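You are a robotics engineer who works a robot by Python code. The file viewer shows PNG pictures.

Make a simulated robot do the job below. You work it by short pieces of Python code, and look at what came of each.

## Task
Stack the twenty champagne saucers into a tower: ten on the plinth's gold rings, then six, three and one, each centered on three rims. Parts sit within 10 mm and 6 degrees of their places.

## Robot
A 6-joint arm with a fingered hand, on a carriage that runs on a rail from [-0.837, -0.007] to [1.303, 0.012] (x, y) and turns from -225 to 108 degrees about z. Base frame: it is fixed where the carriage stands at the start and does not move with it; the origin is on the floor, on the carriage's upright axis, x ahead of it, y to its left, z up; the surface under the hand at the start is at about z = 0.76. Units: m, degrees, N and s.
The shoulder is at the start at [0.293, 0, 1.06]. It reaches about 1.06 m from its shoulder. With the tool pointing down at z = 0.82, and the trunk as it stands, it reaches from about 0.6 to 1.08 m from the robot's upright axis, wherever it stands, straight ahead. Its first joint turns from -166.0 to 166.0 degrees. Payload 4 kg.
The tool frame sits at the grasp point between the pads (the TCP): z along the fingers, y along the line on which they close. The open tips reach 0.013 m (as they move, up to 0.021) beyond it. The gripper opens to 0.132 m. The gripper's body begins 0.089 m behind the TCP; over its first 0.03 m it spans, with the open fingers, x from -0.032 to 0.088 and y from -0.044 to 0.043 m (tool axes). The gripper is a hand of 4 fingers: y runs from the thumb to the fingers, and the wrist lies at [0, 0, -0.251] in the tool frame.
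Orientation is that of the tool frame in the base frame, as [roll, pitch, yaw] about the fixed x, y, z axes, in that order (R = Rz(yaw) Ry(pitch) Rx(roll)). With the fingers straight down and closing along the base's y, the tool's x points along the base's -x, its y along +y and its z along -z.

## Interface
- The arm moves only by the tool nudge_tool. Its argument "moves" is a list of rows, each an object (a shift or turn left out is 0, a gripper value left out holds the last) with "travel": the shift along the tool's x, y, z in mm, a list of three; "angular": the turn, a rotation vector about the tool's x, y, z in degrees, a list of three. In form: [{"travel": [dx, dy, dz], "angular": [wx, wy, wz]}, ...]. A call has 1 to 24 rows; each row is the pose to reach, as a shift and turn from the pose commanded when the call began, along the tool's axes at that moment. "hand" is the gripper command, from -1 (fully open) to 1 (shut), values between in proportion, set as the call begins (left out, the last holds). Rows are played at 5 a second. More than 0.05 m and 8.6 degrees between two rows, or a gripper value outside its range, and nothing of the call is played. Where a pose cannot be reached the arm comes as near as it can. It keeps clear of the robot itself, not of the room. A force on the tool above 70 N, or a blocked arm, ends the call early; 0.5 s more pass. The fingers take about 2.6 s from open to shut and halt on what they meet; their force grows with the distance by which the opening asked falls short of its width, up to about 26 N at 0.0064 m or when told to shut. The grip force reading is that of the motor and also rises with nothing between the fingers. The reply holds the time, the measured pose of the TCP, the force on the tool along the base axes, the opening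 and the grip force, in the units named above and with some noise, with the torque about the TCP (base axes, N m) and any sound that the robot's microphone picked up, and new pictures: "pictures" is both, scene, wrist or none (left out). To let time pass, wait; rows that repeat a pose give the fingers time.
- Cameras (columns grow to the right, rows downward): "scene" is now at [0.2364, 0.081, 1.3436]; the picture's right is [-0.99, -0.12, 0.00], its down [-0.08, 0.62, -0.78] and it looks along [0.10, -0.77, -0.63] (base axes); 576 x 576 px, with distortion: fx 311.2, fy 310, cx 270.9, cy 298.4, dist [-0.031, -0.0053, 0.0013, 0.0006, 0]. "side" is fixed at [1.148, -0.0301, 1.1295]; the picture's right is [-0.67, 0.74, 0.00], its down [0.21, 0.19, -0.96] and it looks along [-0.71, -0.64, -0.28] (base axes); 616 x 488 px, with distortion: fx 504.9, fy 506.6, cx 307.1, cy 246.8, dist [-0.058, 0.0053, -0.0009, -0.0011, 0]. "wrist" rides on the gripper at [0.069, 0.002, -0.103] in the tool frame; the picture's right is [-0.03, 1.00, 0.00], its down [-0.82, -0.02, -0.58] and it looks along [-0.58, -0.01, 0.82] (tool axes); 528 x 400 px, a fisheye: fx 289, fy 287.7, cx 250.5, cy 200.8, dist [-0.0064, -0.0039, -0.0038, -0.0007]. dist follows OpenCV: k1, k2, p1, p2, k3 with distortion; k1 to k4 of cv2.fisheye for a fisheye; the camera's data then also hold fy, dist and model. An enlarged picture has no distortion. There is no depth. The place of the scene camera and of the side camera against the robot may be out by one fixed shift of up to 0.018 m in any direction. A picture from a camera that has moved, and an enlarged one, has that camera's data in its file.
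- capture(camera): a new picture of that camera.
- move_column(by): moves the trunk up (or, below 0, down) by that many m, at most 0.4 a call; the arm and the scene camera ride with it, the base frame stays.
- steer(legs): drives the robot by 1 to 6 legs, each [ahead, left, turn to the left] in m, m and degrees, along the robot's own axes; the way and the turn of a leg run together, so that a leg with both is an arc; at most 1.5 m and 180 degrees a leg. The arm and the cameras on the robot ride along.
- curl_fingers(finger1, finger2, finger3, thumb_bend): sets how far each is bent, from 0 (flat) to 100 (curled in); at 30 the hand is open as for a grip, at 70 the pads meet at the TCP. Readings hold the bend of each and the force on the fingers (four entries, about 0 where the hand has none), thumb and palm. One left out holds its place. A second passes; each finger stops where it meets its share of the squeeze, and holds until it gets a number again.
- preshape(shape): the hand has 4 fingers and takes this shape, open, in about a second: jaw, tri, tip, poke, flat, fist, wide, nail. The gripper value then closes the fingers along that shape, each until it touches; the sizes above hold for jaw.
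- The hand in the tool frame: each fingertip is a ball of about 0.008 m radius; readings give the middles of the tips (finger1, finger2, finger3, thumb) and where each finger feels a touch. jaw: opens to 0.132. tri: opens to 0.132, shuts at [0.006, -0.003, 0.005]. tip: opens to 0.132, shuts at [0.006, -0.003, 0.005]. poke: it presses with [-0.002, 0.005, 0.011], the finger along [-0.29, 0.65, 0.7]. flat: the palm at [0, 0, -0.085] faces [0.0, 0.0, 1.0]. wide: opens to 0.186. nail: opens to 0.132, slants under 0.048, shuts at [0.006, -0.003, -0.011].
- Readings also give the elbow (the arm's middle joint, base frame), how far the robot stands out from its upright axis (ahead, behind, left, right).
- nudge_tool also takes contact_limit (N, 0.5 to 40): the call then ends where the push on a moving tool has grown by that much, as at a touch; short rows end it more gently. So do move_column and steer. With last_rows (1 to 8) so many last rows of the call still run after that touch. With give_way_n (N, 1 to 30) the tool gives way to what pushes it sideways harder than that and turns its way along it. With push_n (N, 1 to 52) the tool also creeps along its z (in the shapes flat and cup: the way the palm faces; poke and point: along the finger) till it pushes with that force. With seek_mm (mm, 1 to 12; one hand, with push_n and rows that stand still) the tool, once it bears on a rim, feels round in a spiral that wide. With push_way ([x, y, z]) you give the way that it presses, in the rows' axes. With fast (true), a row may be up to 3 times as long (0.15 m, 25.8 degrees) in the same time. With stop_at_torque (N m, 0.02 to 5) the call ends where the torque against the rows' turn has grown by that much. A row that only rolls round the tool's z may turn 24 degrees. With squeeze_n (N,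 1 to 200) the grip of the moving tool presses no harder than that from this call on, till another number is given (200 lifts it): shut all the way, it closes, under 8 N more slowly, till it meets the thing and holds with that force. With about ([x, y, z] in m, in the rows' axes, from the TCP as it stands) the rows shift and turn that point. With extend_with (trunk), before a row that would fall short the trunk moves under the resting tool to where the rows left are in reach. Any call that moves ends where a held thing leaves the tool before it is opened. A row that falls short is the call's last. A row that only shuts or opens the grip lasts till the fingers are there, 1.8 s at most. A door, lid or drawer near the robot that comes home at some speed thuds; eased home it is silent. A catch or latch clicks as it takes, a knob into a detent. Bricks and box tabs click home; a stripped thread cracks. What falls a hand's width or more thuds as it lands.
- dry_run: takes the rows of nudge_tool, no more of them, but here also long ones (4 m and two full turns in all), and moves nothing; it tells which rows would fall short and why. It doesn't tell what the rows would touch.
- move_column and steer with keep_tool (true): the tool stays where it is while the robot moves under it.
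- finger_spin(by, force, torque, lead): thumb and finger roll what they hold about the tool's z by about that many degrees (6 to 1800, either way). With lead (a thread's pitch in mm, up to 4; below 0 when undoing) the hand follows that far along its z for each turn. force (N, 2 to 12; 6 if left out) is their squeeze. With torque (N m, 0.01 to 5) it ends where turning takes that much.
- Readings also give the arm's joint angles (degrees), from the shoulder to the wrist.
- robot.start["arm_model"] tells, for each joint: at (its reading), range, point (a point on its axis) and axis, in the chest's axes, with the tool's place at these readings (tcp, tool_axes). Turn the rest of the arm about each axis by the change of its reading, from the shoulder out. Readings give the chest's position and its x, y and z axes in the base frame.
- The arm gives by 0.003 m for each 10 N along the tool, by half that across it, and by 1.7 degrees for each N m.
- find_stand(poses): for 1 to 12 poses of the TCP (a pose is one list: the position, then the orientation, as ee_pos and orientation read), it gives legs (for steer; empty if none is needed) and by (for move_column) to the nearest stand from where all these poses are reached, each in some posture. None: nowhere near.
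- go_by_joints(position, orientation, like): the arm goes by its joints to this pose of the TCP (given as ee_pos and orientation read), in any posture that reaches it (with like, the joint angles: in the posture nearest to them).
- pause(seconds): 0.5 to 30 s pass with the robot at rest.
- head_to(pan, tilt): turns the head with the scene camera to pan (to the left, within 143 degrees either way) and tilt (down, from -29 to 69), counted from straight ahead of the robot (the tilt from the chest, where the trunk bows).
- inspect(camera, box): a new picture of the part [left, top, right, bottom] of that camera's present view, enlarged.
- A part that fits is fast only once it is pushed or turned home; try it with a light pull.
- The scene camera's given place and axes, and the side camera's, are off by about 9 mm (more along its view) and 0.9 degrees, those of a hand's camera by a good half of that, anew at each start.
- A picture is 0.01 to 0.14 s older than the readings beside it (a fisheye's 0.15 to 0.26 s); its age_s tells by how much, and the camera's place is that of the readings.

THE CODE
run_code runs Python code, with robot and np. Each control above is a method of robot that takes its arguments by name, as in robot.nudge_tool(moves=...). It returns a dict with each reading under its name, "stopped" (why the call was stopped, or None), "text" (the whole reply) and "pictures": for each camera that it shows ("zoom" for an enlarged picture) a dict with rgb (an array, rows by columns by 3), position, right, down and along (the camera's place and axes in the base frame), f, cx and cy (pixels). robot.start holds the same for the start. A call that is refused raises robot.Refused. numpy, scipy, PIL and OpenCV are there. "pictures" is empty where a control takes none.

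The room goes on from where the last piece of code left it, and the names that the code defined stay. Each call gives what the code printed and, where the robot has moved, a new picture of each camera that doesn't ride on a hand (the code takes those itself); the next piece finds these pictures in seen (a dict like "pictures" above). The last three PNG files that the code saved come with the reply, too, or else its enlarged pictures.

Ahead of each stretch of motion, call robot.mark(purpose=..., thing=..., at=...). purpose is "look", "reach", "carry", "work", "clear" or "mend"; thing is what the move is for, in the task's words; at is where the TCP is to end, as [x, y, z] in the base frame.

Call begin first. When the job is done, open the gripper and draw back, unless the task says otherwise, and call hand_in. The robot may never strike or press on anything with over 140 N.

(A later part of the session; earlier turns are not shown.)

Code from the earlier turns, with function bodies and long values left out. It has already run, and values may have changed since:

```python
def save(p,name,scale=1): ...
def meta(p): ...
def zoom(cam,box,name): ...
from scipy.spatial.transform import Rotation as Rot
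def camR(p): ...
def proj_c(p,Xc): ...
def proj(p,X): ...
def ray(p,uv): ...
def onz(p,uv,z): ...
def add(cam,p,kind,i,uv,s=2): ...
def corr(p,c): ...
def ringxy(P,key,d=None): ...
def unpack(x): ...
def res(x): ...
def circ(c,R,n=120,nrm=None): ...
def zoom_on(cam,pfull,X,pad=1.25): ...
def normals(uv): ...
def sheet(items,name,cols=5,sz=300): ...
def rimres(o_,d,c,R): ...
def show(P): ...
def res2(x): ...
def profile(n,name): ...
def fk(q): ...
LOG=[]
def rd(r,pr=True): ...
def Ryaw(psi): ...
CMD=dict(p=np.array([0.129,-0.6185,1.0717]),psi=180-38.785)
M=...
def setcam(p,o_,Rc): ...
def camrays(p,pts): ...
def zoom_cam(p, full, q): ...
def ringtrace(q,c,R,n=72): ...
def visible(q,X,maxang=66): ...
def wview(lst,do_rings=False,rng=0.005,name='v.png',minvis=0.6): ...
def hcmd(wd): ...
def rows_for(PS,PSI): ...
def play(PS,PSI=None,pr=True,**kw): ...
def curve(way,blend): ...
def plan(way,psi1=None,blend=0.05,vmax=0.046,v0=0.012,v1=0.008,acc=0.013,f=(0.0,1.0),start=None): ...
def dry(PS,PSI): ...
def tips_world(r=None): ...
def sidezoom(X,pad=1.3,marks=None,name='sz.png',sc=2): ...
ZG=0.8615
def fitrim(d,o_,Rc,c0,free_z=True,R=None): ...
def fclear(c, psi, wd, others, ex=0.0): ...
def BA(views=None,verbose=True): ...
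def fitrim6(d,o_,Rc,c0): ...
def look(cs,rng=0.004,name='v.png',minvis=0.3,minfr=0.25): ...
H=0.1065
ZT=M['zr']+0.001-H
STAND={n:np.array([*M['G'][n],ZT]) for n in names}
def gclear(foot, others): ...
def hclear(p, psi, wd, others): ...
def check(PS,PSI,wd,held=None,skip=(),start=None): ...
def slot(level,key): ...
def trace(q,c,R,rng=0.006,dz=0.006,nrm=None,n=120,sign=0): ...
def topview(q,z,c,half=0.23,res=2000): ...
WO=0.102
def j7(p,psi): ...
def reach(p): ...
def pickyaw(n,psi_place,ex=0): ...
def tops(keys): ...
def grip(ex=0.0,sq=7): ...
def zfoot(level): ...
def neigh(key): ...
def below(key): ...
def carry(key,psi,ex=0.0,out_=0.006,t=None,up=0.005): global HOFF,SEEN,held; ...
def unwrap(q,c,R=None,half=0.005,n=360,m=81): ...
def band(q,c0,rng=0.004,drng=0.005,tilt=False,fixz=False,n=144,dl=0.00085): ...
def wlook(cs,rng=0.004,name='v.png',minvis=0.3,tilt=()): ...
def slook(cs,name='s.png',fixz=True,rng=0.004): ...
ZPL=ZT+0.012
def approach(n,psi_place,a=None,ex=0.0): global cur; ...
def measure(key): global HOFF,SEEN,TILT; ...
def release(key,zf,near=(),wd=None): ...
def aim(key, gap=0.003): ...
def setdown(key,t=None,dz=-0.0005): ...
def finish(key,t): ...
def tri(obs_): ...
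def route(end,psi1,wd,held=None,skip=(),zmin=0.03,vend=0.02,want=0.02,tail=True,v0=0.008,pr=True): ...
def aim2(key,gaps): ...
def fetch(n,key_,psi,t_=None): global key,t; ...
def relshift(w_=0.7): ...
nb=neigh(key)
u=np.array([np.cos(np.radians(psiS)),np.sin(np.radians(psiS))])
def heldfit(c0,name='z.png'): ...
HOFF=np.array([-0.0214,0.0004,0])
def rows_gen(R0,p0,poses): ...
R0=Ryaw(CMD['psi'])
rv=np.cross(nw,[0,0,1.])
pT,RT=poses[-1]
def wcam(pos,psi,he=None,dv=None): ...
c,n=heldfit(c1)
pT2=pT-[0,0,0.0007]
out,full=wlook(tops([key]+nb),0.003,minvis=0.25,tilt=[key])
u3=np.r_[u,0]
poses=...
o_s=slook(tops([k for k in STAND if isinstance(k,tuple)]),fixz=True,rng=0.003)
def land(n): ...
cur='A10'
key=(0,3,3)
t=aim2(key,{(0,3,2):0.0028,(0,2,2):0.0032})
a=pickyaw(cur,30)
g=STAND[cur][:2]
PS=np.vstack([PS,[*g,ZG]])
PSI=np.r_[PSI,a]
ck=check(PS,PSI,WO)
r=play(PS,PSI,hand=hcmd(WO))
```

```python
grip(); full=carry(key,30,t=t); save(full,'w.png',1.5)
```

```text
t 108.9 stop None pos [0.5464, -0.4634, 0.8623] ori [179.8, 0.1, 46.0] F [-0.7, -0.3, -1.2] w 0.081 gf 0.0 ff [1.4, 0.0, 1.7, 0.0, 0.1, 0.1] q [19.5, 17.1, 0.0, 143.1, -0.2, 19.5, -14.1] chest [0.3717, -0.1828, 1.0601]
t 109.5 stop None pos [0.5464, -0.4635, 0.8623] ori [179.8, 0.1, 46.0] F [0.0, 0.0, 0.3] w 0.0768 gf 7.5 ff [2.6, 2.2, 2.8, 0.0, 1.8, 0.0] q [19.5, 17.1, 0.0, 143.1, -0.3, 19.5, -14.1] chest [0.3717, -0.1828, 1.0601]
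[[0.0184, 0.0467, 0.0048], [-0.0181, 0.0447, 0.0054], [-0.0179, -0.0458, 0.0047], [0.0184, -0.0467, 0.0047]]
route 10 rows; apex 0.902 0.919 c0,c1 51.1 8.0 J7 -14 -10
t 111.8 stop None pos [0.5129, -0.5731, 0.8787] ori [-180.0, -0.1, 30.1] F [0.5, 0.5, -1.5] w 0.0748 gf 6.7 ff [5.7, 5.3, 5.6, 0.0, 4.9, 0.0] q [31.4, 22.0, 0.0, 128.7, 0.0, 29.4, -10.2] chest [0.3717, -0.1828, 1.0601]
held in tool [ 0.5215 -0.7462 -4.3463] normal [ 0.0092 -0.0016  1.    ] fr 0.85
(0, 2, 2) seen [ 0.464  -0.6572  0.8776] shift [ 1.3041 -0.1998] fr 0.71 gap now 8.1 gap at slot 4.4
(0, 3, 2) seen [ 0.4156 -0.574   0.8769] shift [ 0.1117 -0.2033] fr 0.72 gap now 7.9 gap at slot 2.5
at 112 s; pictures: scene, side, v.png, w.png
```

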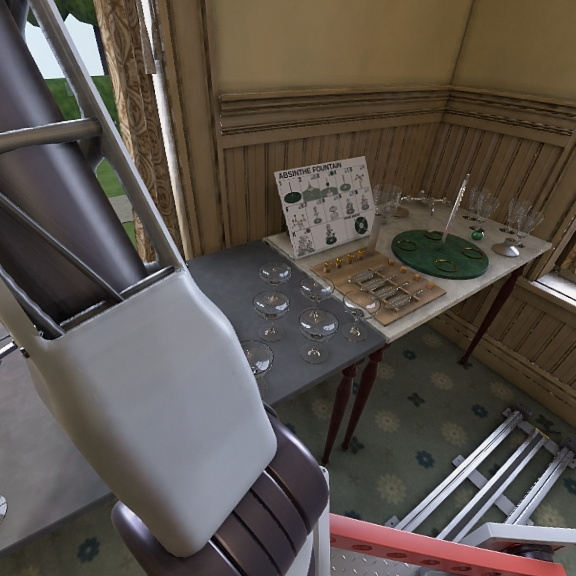

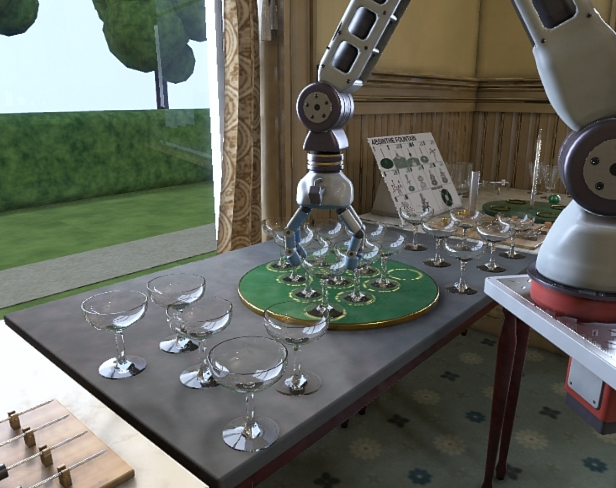

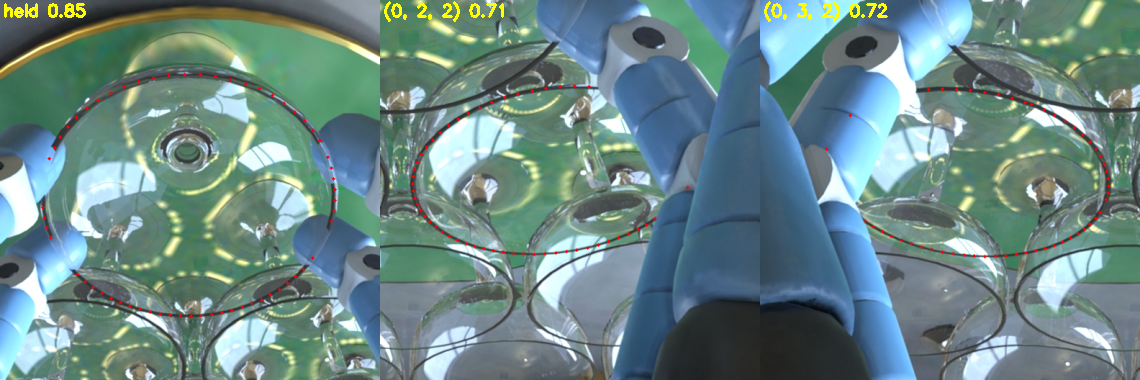

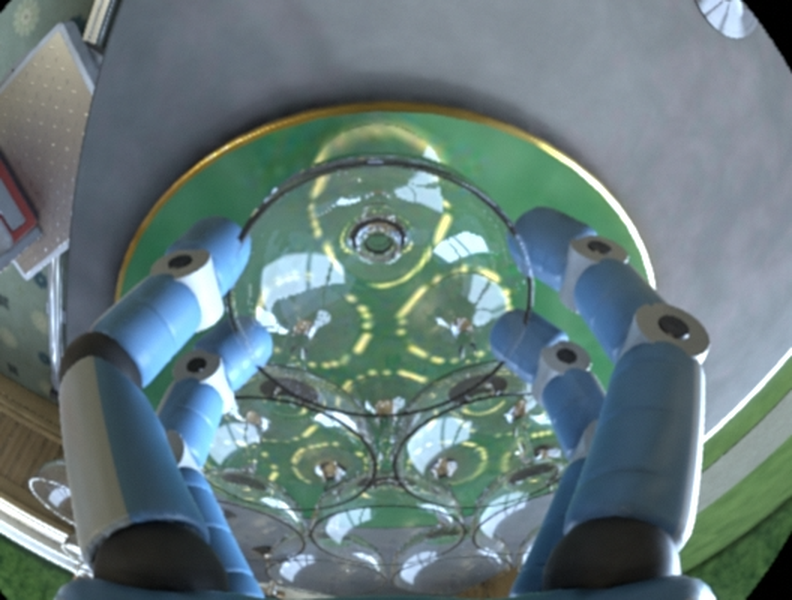

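```python
hclear0=hclear
def hclear(p,psi,wd,others):
    best=hclear0(p,psi,wd,others)
    if len(others):
        O=np.array(others); D=np.linalg.norm(O[:,:2]-p[:2],axis=1); dz=p[2]+0.035-(O[:,2]+H)   # knuckles, body and camera
        best=min(best,np.hypot(np.maximum(D-0.045-0.095,0),np.maximum(dz,0)).min())
    return best
finish(key,t+relshift()); fetch('B1',(0,3,0),-30,aim2((0,3,0),{(0,3,1):0.0026,(0,2,0):0.003}))
```

```text
t 113.0 stop None pos [0.5074, -0.5753, 0.8727] ori [179.9, -0.1, 30.1] F [-0.6, 0.6, 0.6] w 0.0747 gf 6.9 ff [5.8, 5.2, 5.8, 0.0, 5.1, 0.1] q [32.2, 22.8, 0.0, 128.5, 0.0, 28.7, -11.0] chest [0.3716, -0.1828, 1.0602]
t 114.6 stop None pos [0.5077, -0.575, 0.8724] ori [179.9, -0.1, 30.1] F [-0.5, 1.1, 0.2] w 0.1012 gf 0.0 ff [0.0, 0.0, 0.0, 0.0, 0.0, 0.0] q [32.1, 22.8, 0.0, 128.6, 0.0, 28.7, -10.9] chest [0.3717, -0.1828, 1.0601]
(0, 3, 3) seen [ 0.5082 -0.5758  0.8774] shift [-0.5397  0.1083] fr 0.98 [-0.0027 -0.005   1.    ]
(0, 2, 2) seen [ 0.4632 -0.6573  0.8769] shift [ 0.4837 -0.3051] fr 0.81 
(0, 3, 2) seen [ 0.4157 -0.5738  0.877 ] shift [0.1681 0.0302] fr 0.74 
off slot [ 0.1268 -1.9713]
aim shift [-0.5659 -0.4017]
pick yaw (75.0, 0, np.float64(0.03270949468505282))
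route 15 rows; apex 0.933 0.922 c0,c1 6.0 7.2 J7 -32 -11
t 117.8 stop None pos [0.2029, -0.4563, 0.8614] ori [180.0, -0.1, -0.1] F [-0.1, -0.5, 0.8] w 0.1013 gf 0.1 ff [0.0, 0.0, 0.0, 0.0, 0.0, 0.0] q [83.0, 16.6, 0.0, 144.2, 0.5, 19.3, -32.1] chest [0.3717, -0.1828, 1.0601]
B1 seen [ 0.2045 -0.4554  0.8638] shift [0.6744 0.306 ] fr 0.99
t 119.7 stop None pos [0.2049, -0.4552, 0.862] ori [180.0, -0.1, -0.1] F [0.1, -1.0, -0.8] w 0.0754 gf 7.3 ff [5.9, 5.9, 6.2, 0.1, 5.2, 0.1] q [83.0, 16.5, 0.0, 144.3, 0.5, 19.2, -32.2] chest [0.3717, -0.1828, 1.0601]
[[0.018, 0.0431, 0.0054], [-0.0182, 0.0428, 0.0045], [-0.0182, -0.0474, 0.0044], [0.0192, -0.0472, 0.0055]]
route 10 rows; apex 0.902 0.919 c0,c1 32.5 7.9 J7 -32 9
t 122.1 stop None pos [0.2216, -0.5743, 0.8791] ori [-179.7, 0.0, -30.0] F [-0.5, -0.1, -1.7] w 0.0753 gf 7.0 ff [5.9, 5.9, 6.3, 0.1, 5.5, 0.0] q [72.3, 22.5, 0.0, 127.7, 0.1, 29.9, 8.9] chest [0.3717, -0.1828, 1.0601]
held in tool [ 0.0123 -2.023  -4.5107] normal [0.005  0.0017 1.    ] fr 0.83
(0, 2, 0) seen [ 0.2752 -0.6559  0.8769] shift [-0.5608  0.9981] fr 0.72 gap now 8.2 gap at slot 1.9
(0, 3, 1) seen [ 0.319  -0.5754  0.8765] shift [-0.6664  1.1222] fr 0.77 gap now 6.8 gap at slot 1.4
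at 122 s; pictures: scene, side, a.png, v.png, w.png
```

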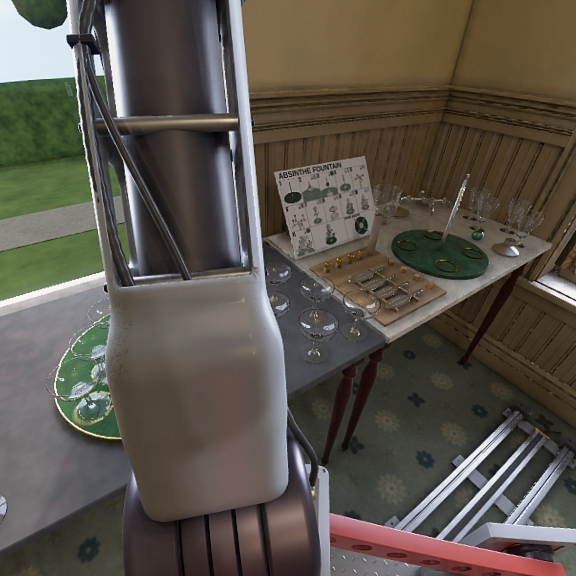

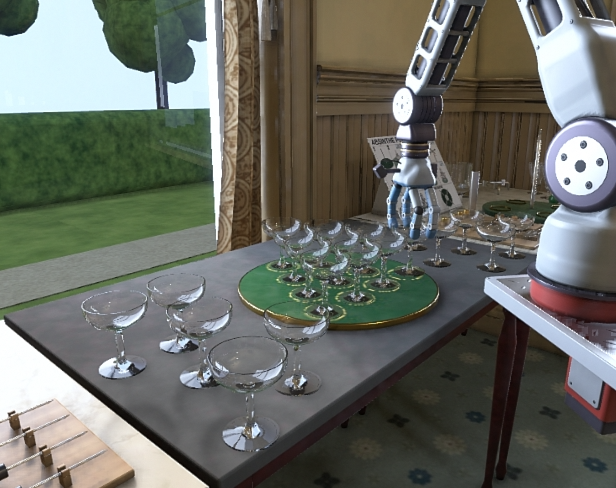

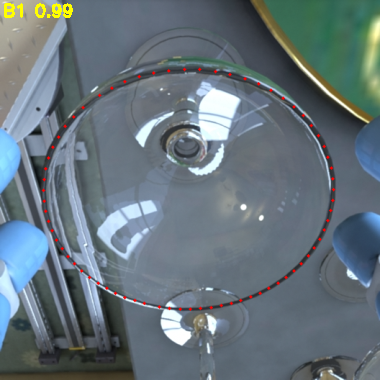

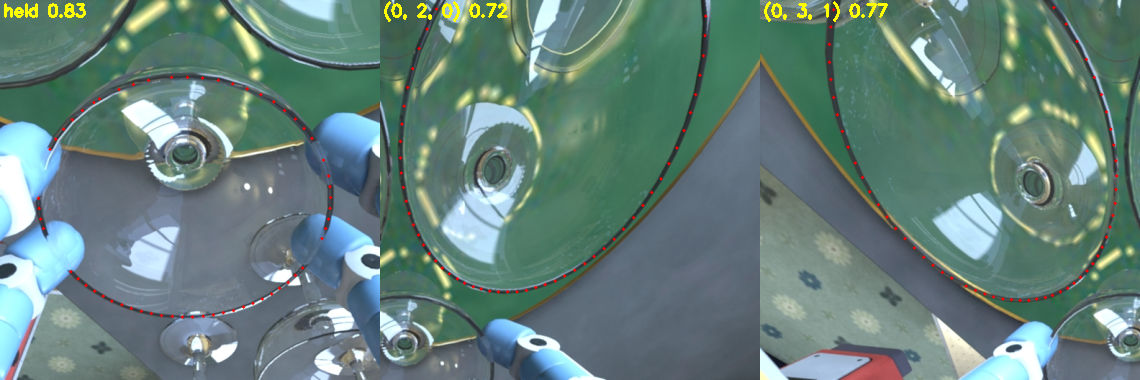

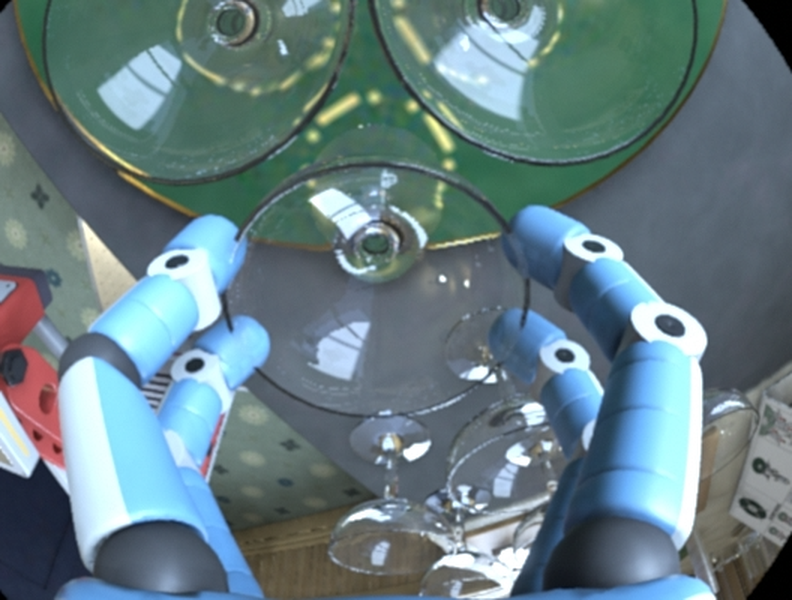

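```python
finish(key,t+relshift(0.9))
for k in [k for k in STAND if isinstance(k,tuple)]: print(k,'off ring',round(np.linalg.norm(STAND[k][:2]-ringxy(M,k[1:]))*1000,1),end='; ')
HL=0.1062
def fetch(n,key_,psi,t_=None,a=None):
    global key,t
    key=key_; t=aim(key) if t_ is None else t_
    print('aim vs centre of the three below',(t-np.mean([STAND[k][:2] for k in below(key)],0))*1000,below(key))
    approach(n,CMD['psi'] if psi is None else psi,a=a); grip(); full=carry(key,CMD['psi'] if psi is None else psi,t=t,up=0.006); save(full,'w.png',1.5)
    ft=CMD['p']+Ryaw(CMD['psi'])@(HOFF+[0,0,ZG-ZT])
    sidezoom(np.r_[circ(ft+[0,0,0.12],0.07),circ(ft-[0,0,0.03],0.07)],1.05,None,sc=1)
fetch('B6',(1,0,0),None,a=70)
```

```text
t 123.4 stop None pos [0.2258, -0.5786, 0.8729] ori [-179.7, 0.0, -30.0] F [0.6, 0.8, 3.9] w 0.0748 gf 7.3 ff [5.7, 5.9, 6.4, 0.0, 5.4, 0.0] q [71.6, 23.3, 0.0, 127.6, 0.1, 29.3, 9.5] chest [0.3716, -0.1827, 1.0602]
t 125.8 stop None pos [0.2258, -0.5785, 0.8729] ori [-179.7, 0.0, -30.0] F [0.5, 0.1, 0.5] w 0.0999 gf 0.1 ff [0.1, 0.0, 0.0, 0.1, 0.0, 0.1] q [71.6, 23.3, 0.0, 127.6, 0.1, 29.3, 9.6] chest [0.3717, -0.1828, 1.0601]
(0, 3, 0) seen [ 0.2259 -0.5764  0.8771] shift [-0.5924  0.3109] fr 0.99 [-0.0008  0.0035  1.    ]
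(0, 2, 0) seen [ 0.2754 -0.6564  0.8775] shift [-0.3811  0.4523] fr 0.97 
(0, 3, 1) seen [ 0.3192 -0.5759  0.8771] shift [-0.4751  0.6276] fr 0.98 
off slot [-1.7105  0.8634]
(0, 0, 0) off ring 3.4; (0, 1, 0) off ring 1.2; (0, 1, 1) off ring 2.3; (0, 2, 1) off ring 0.4; (0, 2, 0) off ring 1.6; (0, 3, 1) off ring 2.7; (0, 2, 2) off ring 2.7; (0, 3, 2) off ring 3.3; (0, 3, 3) off ring 2.9; (0, 3, 0) off ring 5.1; aim shift [0. 0.]
aim vs centre of the three below [-0.305  -0.4617] [(0, 0, 0), (0, 1, 0), (0, 1, 1)]
route 21 rows; apex 0.933 0.922 c0,c1 5.1 7.2 J7 -106 10
t 130.1 stop None pos [-0.0027, -0.6916, 0.861] ori [-179.9, -0.3, 69.9] F [1.0, 0.0, 0.4] w 0.0999 gf 0.1 ff [0.0, 0.0, 0.0, 0.0, 0.1, 0.0] q [87.6, 44.5, 0.0, 87.3, -0.2, 48.4, -106.2] chest [0.3717, -0.1828, 1.0602]
B6 seen [-0.0032 -0.6909  0.8643] shift [-0.5905  0.3471] fr 0.98
t 132.5 stop None pos [-0.0044, -0.6895, 0.8608] ori [-179.9, -0.4, 69.9] F [-0.6, 0.7, 0.8] w 0.074 gf 7.5 ff [4.8, 6.0, 5.3, 0.0, 5.0, 0.0] q [87.7, 44.5, 0.0, 87.4, -0.2, 48.3, -106.3] chest [0.3717, -0.1828, 1.0601]
[[0.0185, 0.0459, 0.0059], [-0.0186, 0.0435, 0.0054], [-0.0183, -0.0462, 0.0042], [0.0189, -0.0449, 0.0042]]
route 17 rows; apex 0.962 1.026 c0,c1 24.4 5.7 J7 -106 -70
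t 136.2 stop None pos [0.3714, -0.7646, 0.9859] ori [179.9, -0.1, 69.9] F [-0.5, -0.2, -2.3] w 0.0739 gf 7.6 ff [5.1, 6.1, 5.5, 0.0, 5.2, 0.0] q [51.4, 29.7, 0.0, 93.3, 0.2, 57.0, -70.3] chest [0.3717, -0.1828, 1.0601]
held in tool [ 0.3253 -0.4124 -5.0775] normal [-0.0002  0.0004  1.    ] fr 0.93
at 136 s; pictures: scene, side, v.png, w.png, sz.png
```

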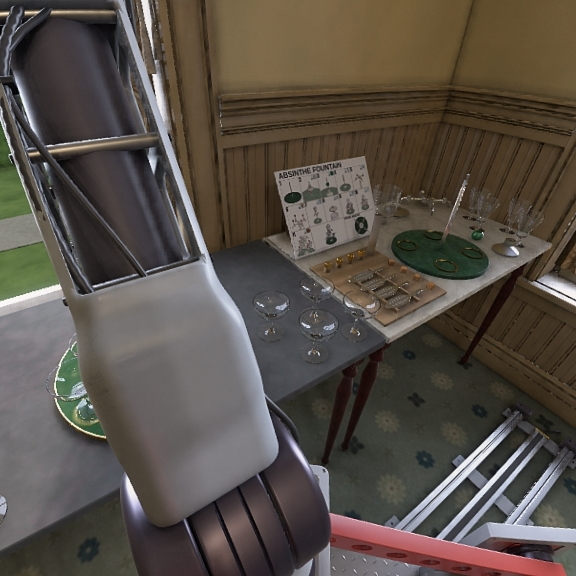

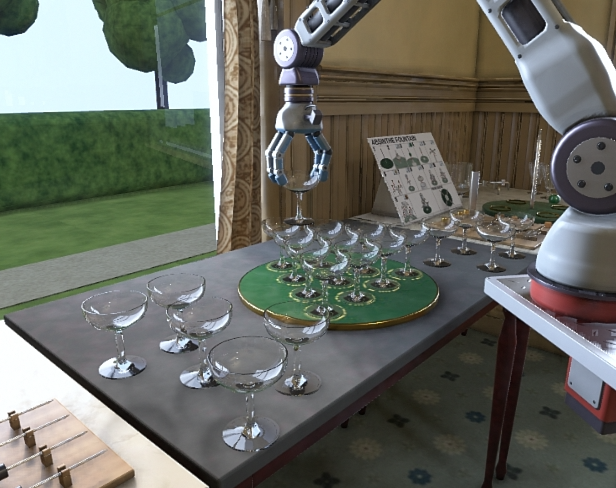

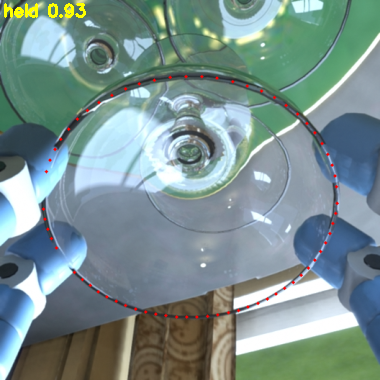

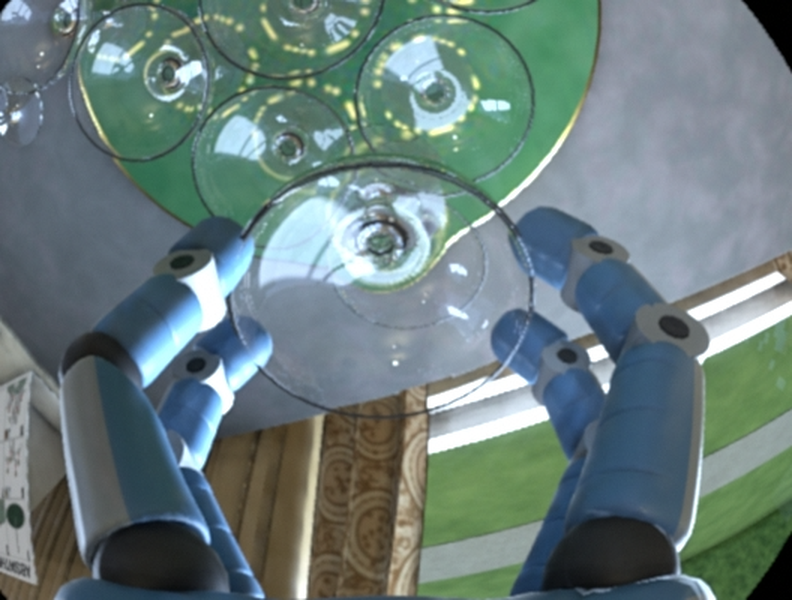

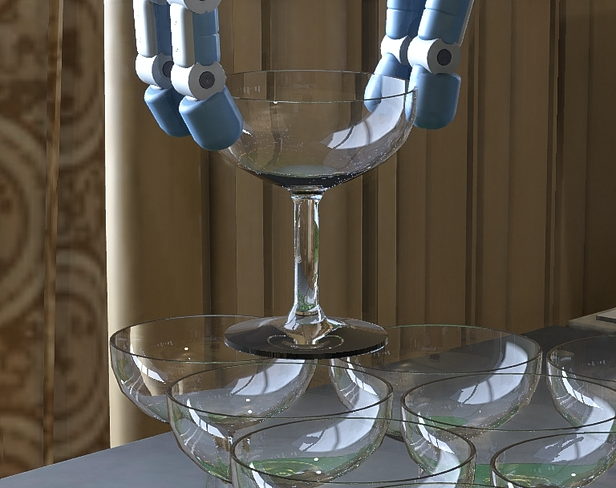

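```python
out,full=wlook(tops(below(key)[1:]+[(0,2,1),(0,2,0),(0,2,2)]),0.003,minvis=0.4)
for k,(ck,n_,fr) in out.items(): print(k,ck,(ck[:2]-STAND[k][:2])*1000,round(fr,2))
def setdown(key,t=None,dz=-0.001,nmax=4):
    t=slot(key[0],key[1:]) if t is None else t
    p0=CMD['p'].copy(); end=np.array([*t,zfoot(key[0])+ZG-ZT+dz])-Ryaw(CMD['psi'])@HOFF
    PS=[np.r_[p0[:2]+(end[:2]-p0[:2])*a,p0[2]+(end[2]-p0[2])*b] for a,b in ((0.5,0.2),(0.9,0.48),(1,0.75),(1,0.92),(1,0.98),(1,1))]
    r=play(PS); k=0
    while r['wrist_force'][2]<-0.6 and k<nmax:
        p=CMD['p']-[0,0,0.0007]; r=play([p,p]); k+=1
    assert not r['stopped'] and -0.6<=r['wrist_force'][2]<7,'not seated'
    return r
setdown(key,t,-0.0012); print(CMD['p'])
ft=CMD['p']+Ryaw(CMD['psi'])@(HOFF+[0,0,ZG-ZT]); sidezoom(np.r_[circ(ft+[0,0,0.02],0.06),circ(ft-[0,0,0.02],0.06)],1.05,None,sc=2);
```

```text
(0, 1, 0) [ 0.3218 -0.7367  0.8768] [-1.0034 -0.1983] 0.59
(0, 1, 1) [ 0.4165 -0.7371  0.8758] [-0.8133 -0.1571] 0.85
(0, 2, 1) [ 0.3681 -0.6566  0.877 ] [-1.1199 -0.3198] 0.65
(0, 2, 0) [ 0.2743 -0.6576  0.8766] [-1.5098 -0.7443] 0.98
t 137.5 stop None pos [0.3703, -0.7643, 0.9793] ori [179.9, -0.1, 70.0] F [-0.1, -0.5, -0.4] w 0.0739 gf 7.3 ff [5.0, 6.2, 5.5, 0.1, 5.0, 0.1] q [51.4, 30.1, 0.0, 93.7, 0.2, 56.2, -70.3] chest [0.3717, -0.1828, 1.0602]
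[ 0.3705 -0.7649  0.9785]
at 138 s; pictures: scene, side, v.png, sz.png
```

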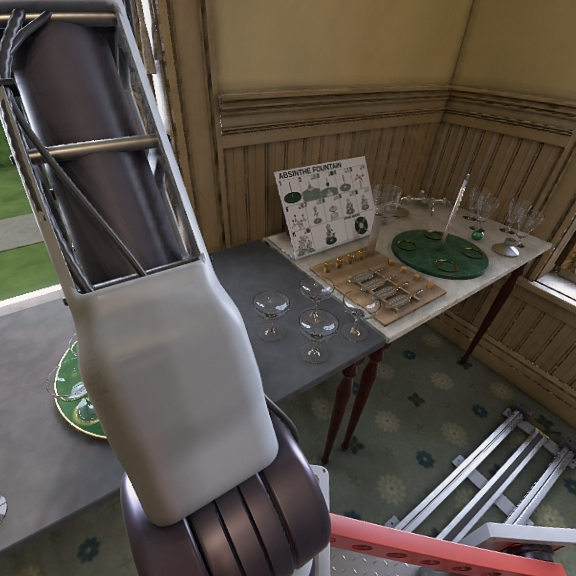

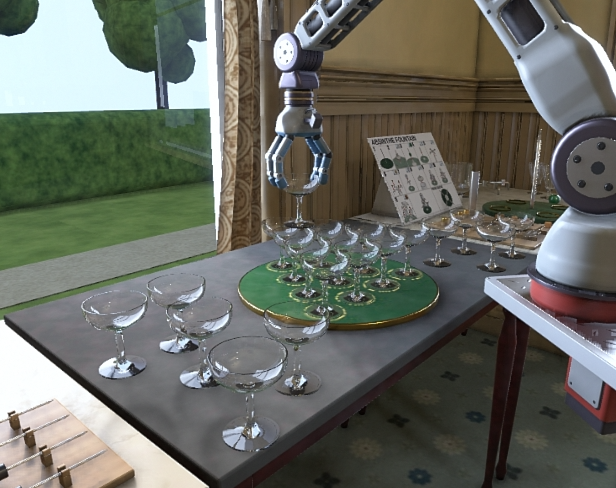

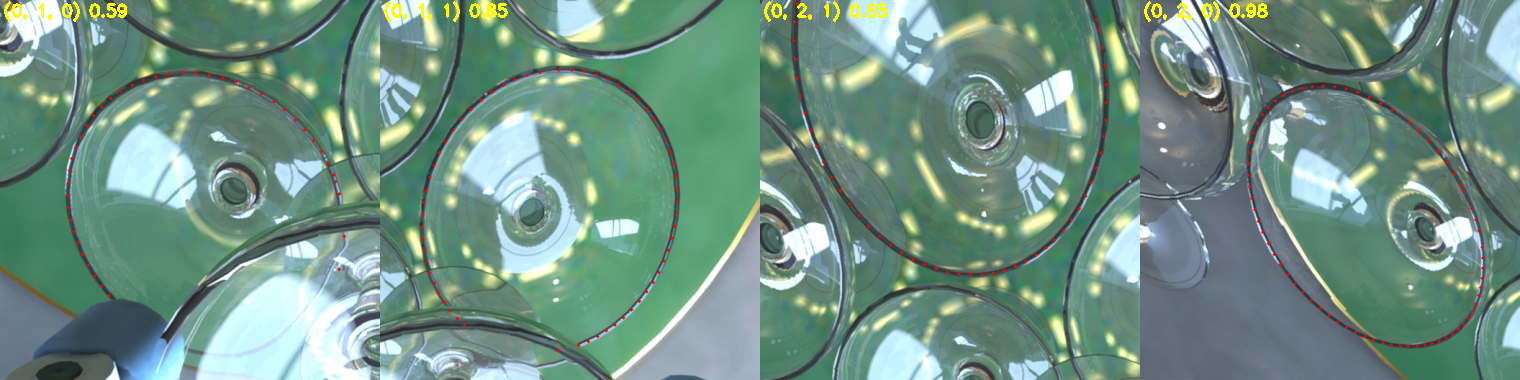

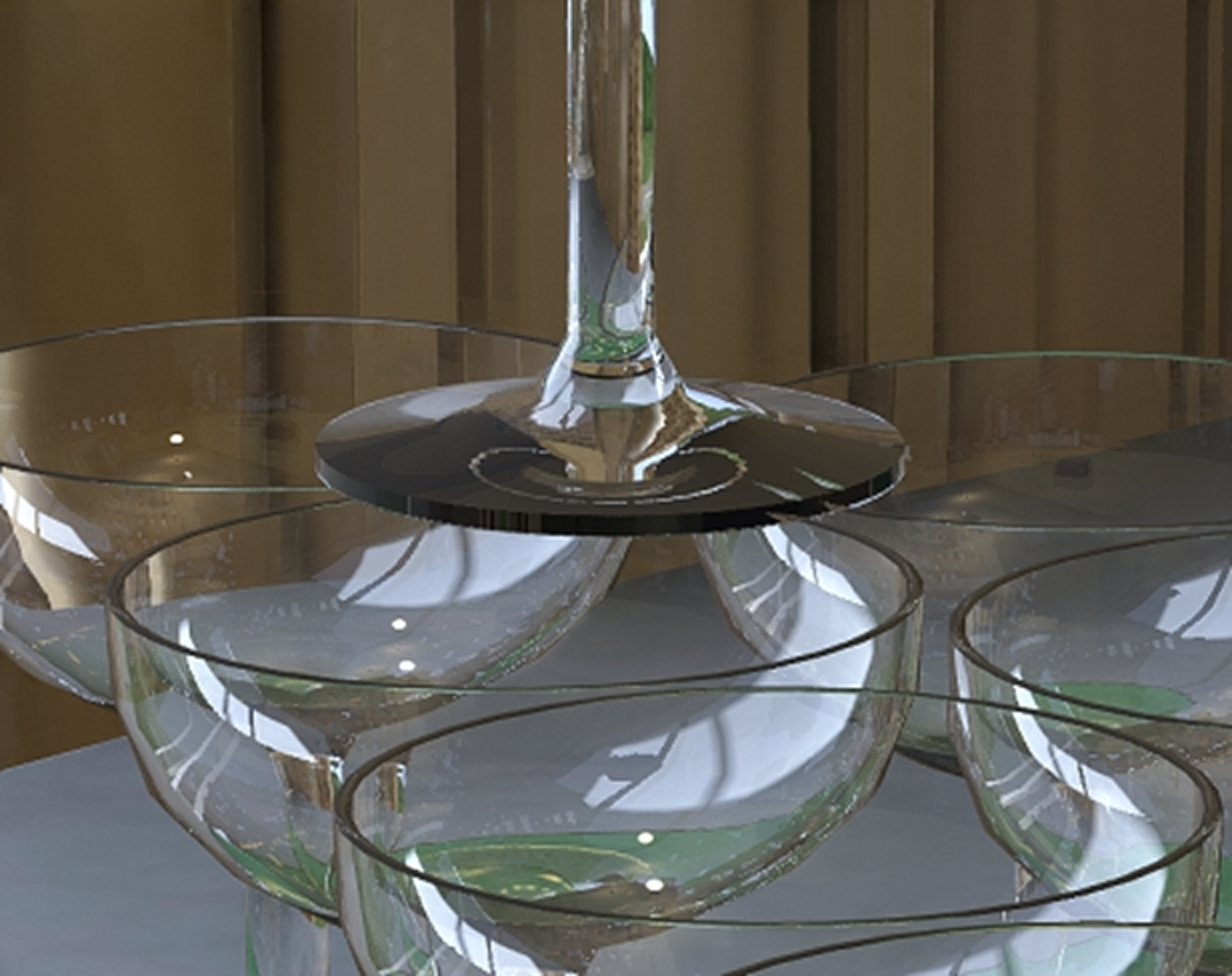

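```python
p=CMD['p']-[0,0,0.0006]; r=play([p,p,p]); print(r.get('mean force'))
```

```text
t 138.2 stop None pos [0.3703, -0.7645, 0.9789] ori [179.9, -0.1, 70.0] F [-0.3, 0.5, 1.2] w 0.0739 gf 7.2 ff [4.9, 6.3, 5.5, 0.1, 4.9, 0.0] q [51.4, 30.2, 0.0, 93.6, 0.2, 56.2, -70.3] chest [0.3717, -0.1828, 1.0602]
[-0.01, -1.05, 1.45]
at 138 s; pictures: scene, side
```

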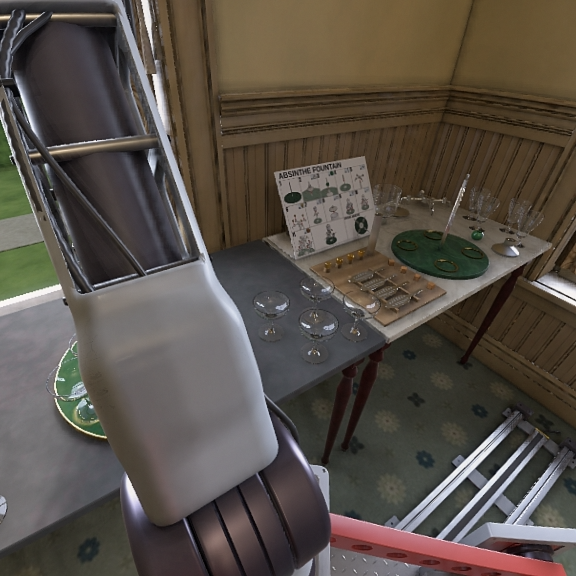

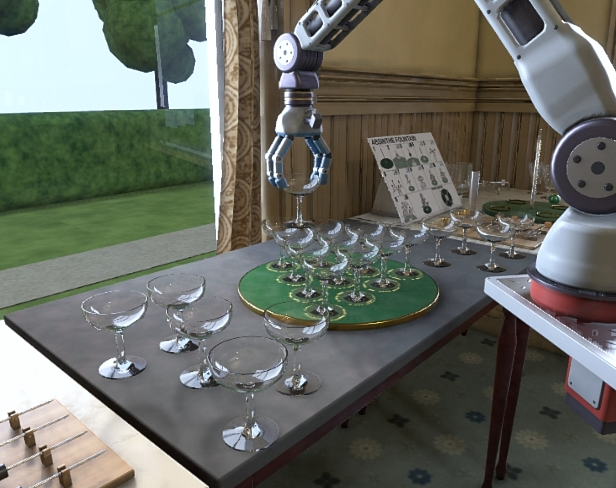

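```python
def finish(key,t):
    setdown(key,t,-0.0012); return release(key,zfoot(key[0]),neigh(key))
release(key,zfoot(1),[]); fetch('B4',(1,1,0),90)
```

```text
t 139.8 stop None pos [0.3699, -0.7637, 0.9784] ori [179.9, -0.1, 70.0] F [0.6, -0.1, 0.7] w 0.1016 gf 0.0 ff [0.0, 0.0, 0.1, 0.0, 0.0, 0.1] q [51.4, 30.2, 0.0, 93.7, 0.2, 56.1, -70.3] chest [0.3717, -0.1828, 1.0601]
(1, 0, 0) seen [ 0.3703 -0.7651  0.9836] shift [ 0.0425 -0.671 ] fr 0.99 [ 0.0053 -0.0062  1.    ]
off slot [ 0.0425 -0.671 ]
aim shift [0. 0.]
aim vs centre of the three below [-0.1291 -0.8455] [(0, 1, 0), (0, 2, 1), (0, 2, 0)]
pick yaw (25.6, 82, np.float64(0.01622746792892875))
route 17 rows; apex 1.038 1.002 c0,c1 7.0 7.2 J7 -118 -70
t 143.5 stop None pos [0.0776, -0.5799, 0.8619] ori [-179.8, -0.1, 81.8] F [-0.1, 0.7, 0.0] w 0.1018 gf 0.0 ff [0.1, 0.0, 0.1, 0.1, 0.1, 0.1] q [87.7, 30.9, 0.0, 115.3, -0.2, 33.8, -118.3] chest [0.3716, -0.1829, 1.0601]
B4 seen [ 0.0781 -0.5801  0.8653] shift [-0.2327  0.1834] fr 0.99
t 145.6 stop None pos [0.0777, -0.5798, 0.8619] ori [-179.8, -0.1, 81.8] F [0.0, -0.2, 0.0] w 0.0753 gf 6.8 ff [6.0, 5.7, 6.1, 0.0, 5.2, 0.1] q [87.7, 30.9, 0.0, 115.3, -0.2, 33.8, -118.3] chest [0.3717, -0.1828, 1.0601]
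[[0.0181, 0.0449, 0.0054], [-0.0178, 0.0461, 0.0051], [-0.0182, -0.044, 0.0053], [0.0192, -0.0453, 0.0047]]
route 15 rows; apex 1.002 1.026 c0,c1 19.5 5.7 J7 -119 -96
t 148.9 stop None pos [0.3205, -0.6779, 0.9851] ori [-179.8, -0.1, 90.1] F [-0.4, -0.9, -2.0] w 0.0751 gf 6.9 ff [6.0, 5.8, 6.2, 0.0, 5.4, 0.0] q [57.1, 20.0, 0.0, 109.3, -0.2, 50.8, -96.0] chest [0.3717, -0.1828, 1.0601]
held in tool [ 0.4912  0.0907 -4.6646] normal [-0.0015 -0.0049  1.    ] fr 0.9
(1, 0, 0) seen [ 0.3708 -0.7645  0.9841] shift [0.4836 0.6741] fr 0.67 gap now 9.5 gap at slot 3.8
at 149 s; pictures: scene, side, v.png, w.png, sz.png
```

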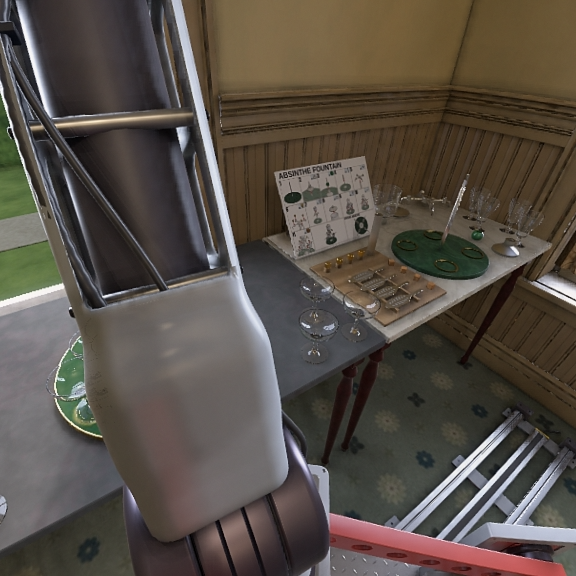

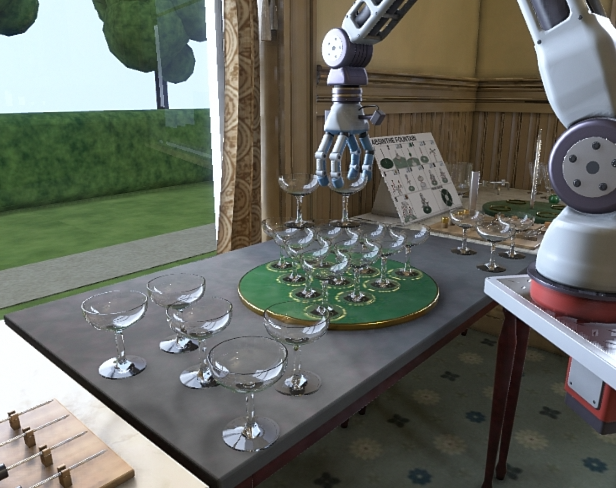

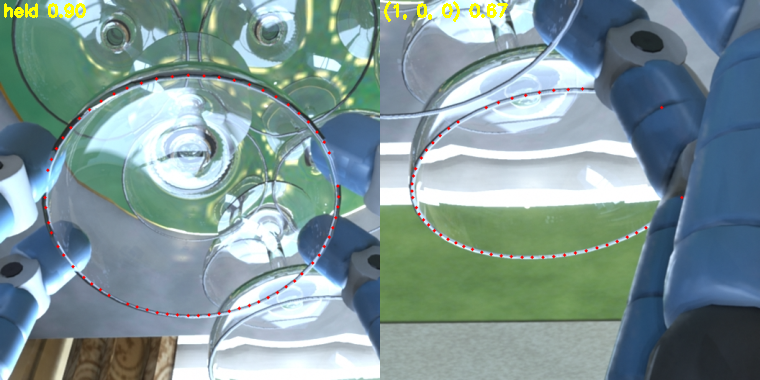

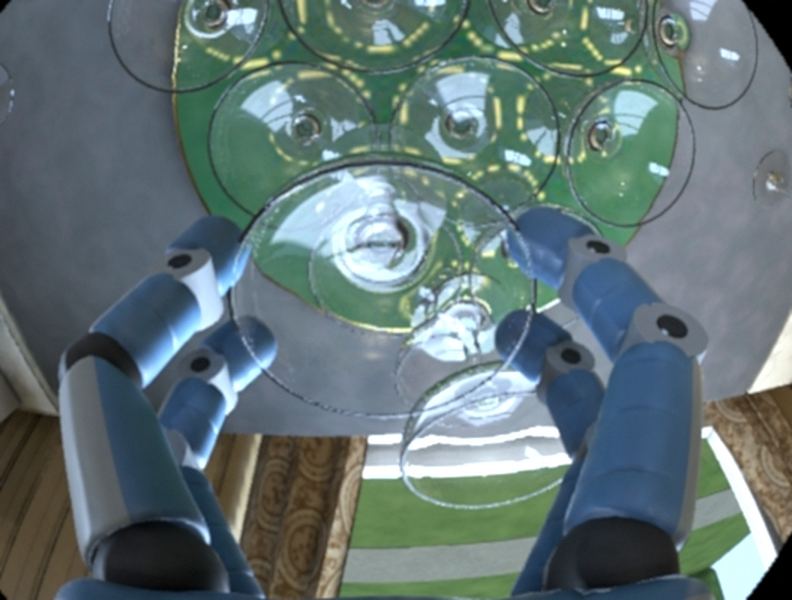

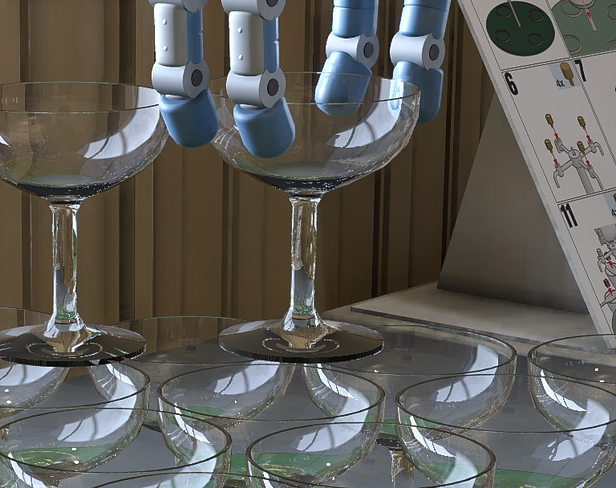

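```python
finish(key,t+relshift(0.5)); fetch('A5',(1,1,1),30)
```

```text
t 150.2 stop None pos [0.3203, -0.6835, 0.9788] ori [-179.8, -0.1, 90.1] F [-0.4, -0.2, -0.6] w 0.075 gf 7.5 ff [6.1, 6.0, 6.3, 0.0, 5.4, 0.0] q [56.8, 21.0, 0.0, 108.9, -0.3, 50.1, -95.6] chest [0.3717, -0.1828, 1.0602]
t 151.8 stop None pos [0.3224, -0.6833, 0.9782] ori [-179.8, -0.1, 90.1] F [-0.7, 0.0, 0.7] w 0.1018 gf 0.1 ff [0.0, 0.0, 0.0, 0.0, 0.1, 0.0] q [56.8, 21.1, 0.0, 108.9, -0.2, 50.0, -95.6] chest [0.3717, -0.1828, 1.0601]
(1, 1, 0) seen [ 0.3227 -0.6841  0.9837] shift [-0.0589 -0.4057] fr 0.94 [ 0.0025 -0.0043  1.    ]
(1, 0, 0) seen [ 0.3705 -0.7645  0.9848] shift [0.2731 0.6448] fr 0.73 
off slot [ 0.1829 -0.0686]
aim shift [0. 0.]
aim vs centre of the three below [-0.4286  0.4915] [(0, 1, 1), (0, 2, 1), (0, 2, 2)]
pick yaw (np.float64(85.52044325698546), 32, np.float64(0.015575911348602908))
route 17 rows; apex 1.058 0.942 c0,c1 7.1 7.2 J7 -96 4
t 155.4 stop None pos [0.7417, -0.6823, 0.8633] ori [179.8, 0.1, 32.1] F [-0.2, -0.3, -0.5] w 0.1019 gf 0.1 ff [0.0, 0.0, 0.0, 0.0, 0.0, 0.0] q [14.7, 43.1, 0.0, 90.1, -0.1, 46.6, 4.5] chest [0.3716, -0.1827, 1.0602]
A5 seen [ 0.7411 -0.6848  0.8627] shift [ 0.0993 -1.2063] fr 0.99
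t 156.5 stop None pos [0.7406, -0.6836, 0.8616] ori [179.8, 0.1, 32.2] F [-0.1, 0.5, -0.1] w 0.0853 gf 0.1 ff [0.1, 0.0, 0.0, 0.1, 0.0, 0.0] q [14.8, 43.2, 0.0, 90.0, -0.1, 46.6, 4.4] chest [0.3717, -0.1828, 1.0601]
t 157.1 stop None pos [0.7406, -0.6836, 0.8616] ori [179.8, 0.1, 32.2] F [-0.6, 1.0, 0.6] w 0.0787 gf 3.2 ff [0.3, 0.2, 0.0, 0.0, 0.7, 0.1] q [14.8, 43.2, 0.0, 90.0, -0.1, 46.6, 4.4] chest [0.3717, -0.1828, 1.0601]
t 157.6 stop None pos [0.7406, -0.6836, 0.8612] ori [179.8, 0.1, 32.2] F [-0.6, 0.0, 0.0] w 0.0739 gf 6.9 ff [5.8, 5.5, 6.0, 0.0, 5.3, 0.0] q [14.8, 43.2, 0.0, 90.0, -0.1, 46.6, 4.4] chest [0.3717, -0.1828, 1.0601]
[[0.0178, 0.0451, 0.0047], [-0.018, 0.0453, 0.0043], [-0.018, -0.0448, 0.0045], [0.0194, -0.0453, 0.0056]]
route 15 rows; apex 0.962 1.026 c0,c1 14.4 5.7 J7 -24 4
t 160.8 stop None pos [0.4203, -0.6791, 0.9854] ori [-179.8, -0.2, 29.9] F [-0.4, 0.5, -2.3] w 0.0739 gf 6.6 ff [5.6, 5.5, 6.0, 0.0, 5.0, 0.0] q [45.6, 20.1, 0.0, 109.2, 0.0, 50.9, -24.4] chest [0.3717, -0.1828, 1.0601]
held in tool [ 0.3626  0.149  -4.3348] normal [ 0.0009 -0.0042  1.    ] fr 0.81
(1, 0, 0) seen [ 0.3717 -0.7661  0.9821] shift [ 1.4303 -1.005 ] fr 0.65 gap now 9.1 gap at slot 4.3
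(1, 1, 0) seen [ 0.3227 -0.6852  0.9812] shift [ 0.0543 -1.1026] fr 0.76 gap now 8.8 gap at slot 3.3
at 161 s; pictures: scene, side, v.png, w.png, sz.png
```

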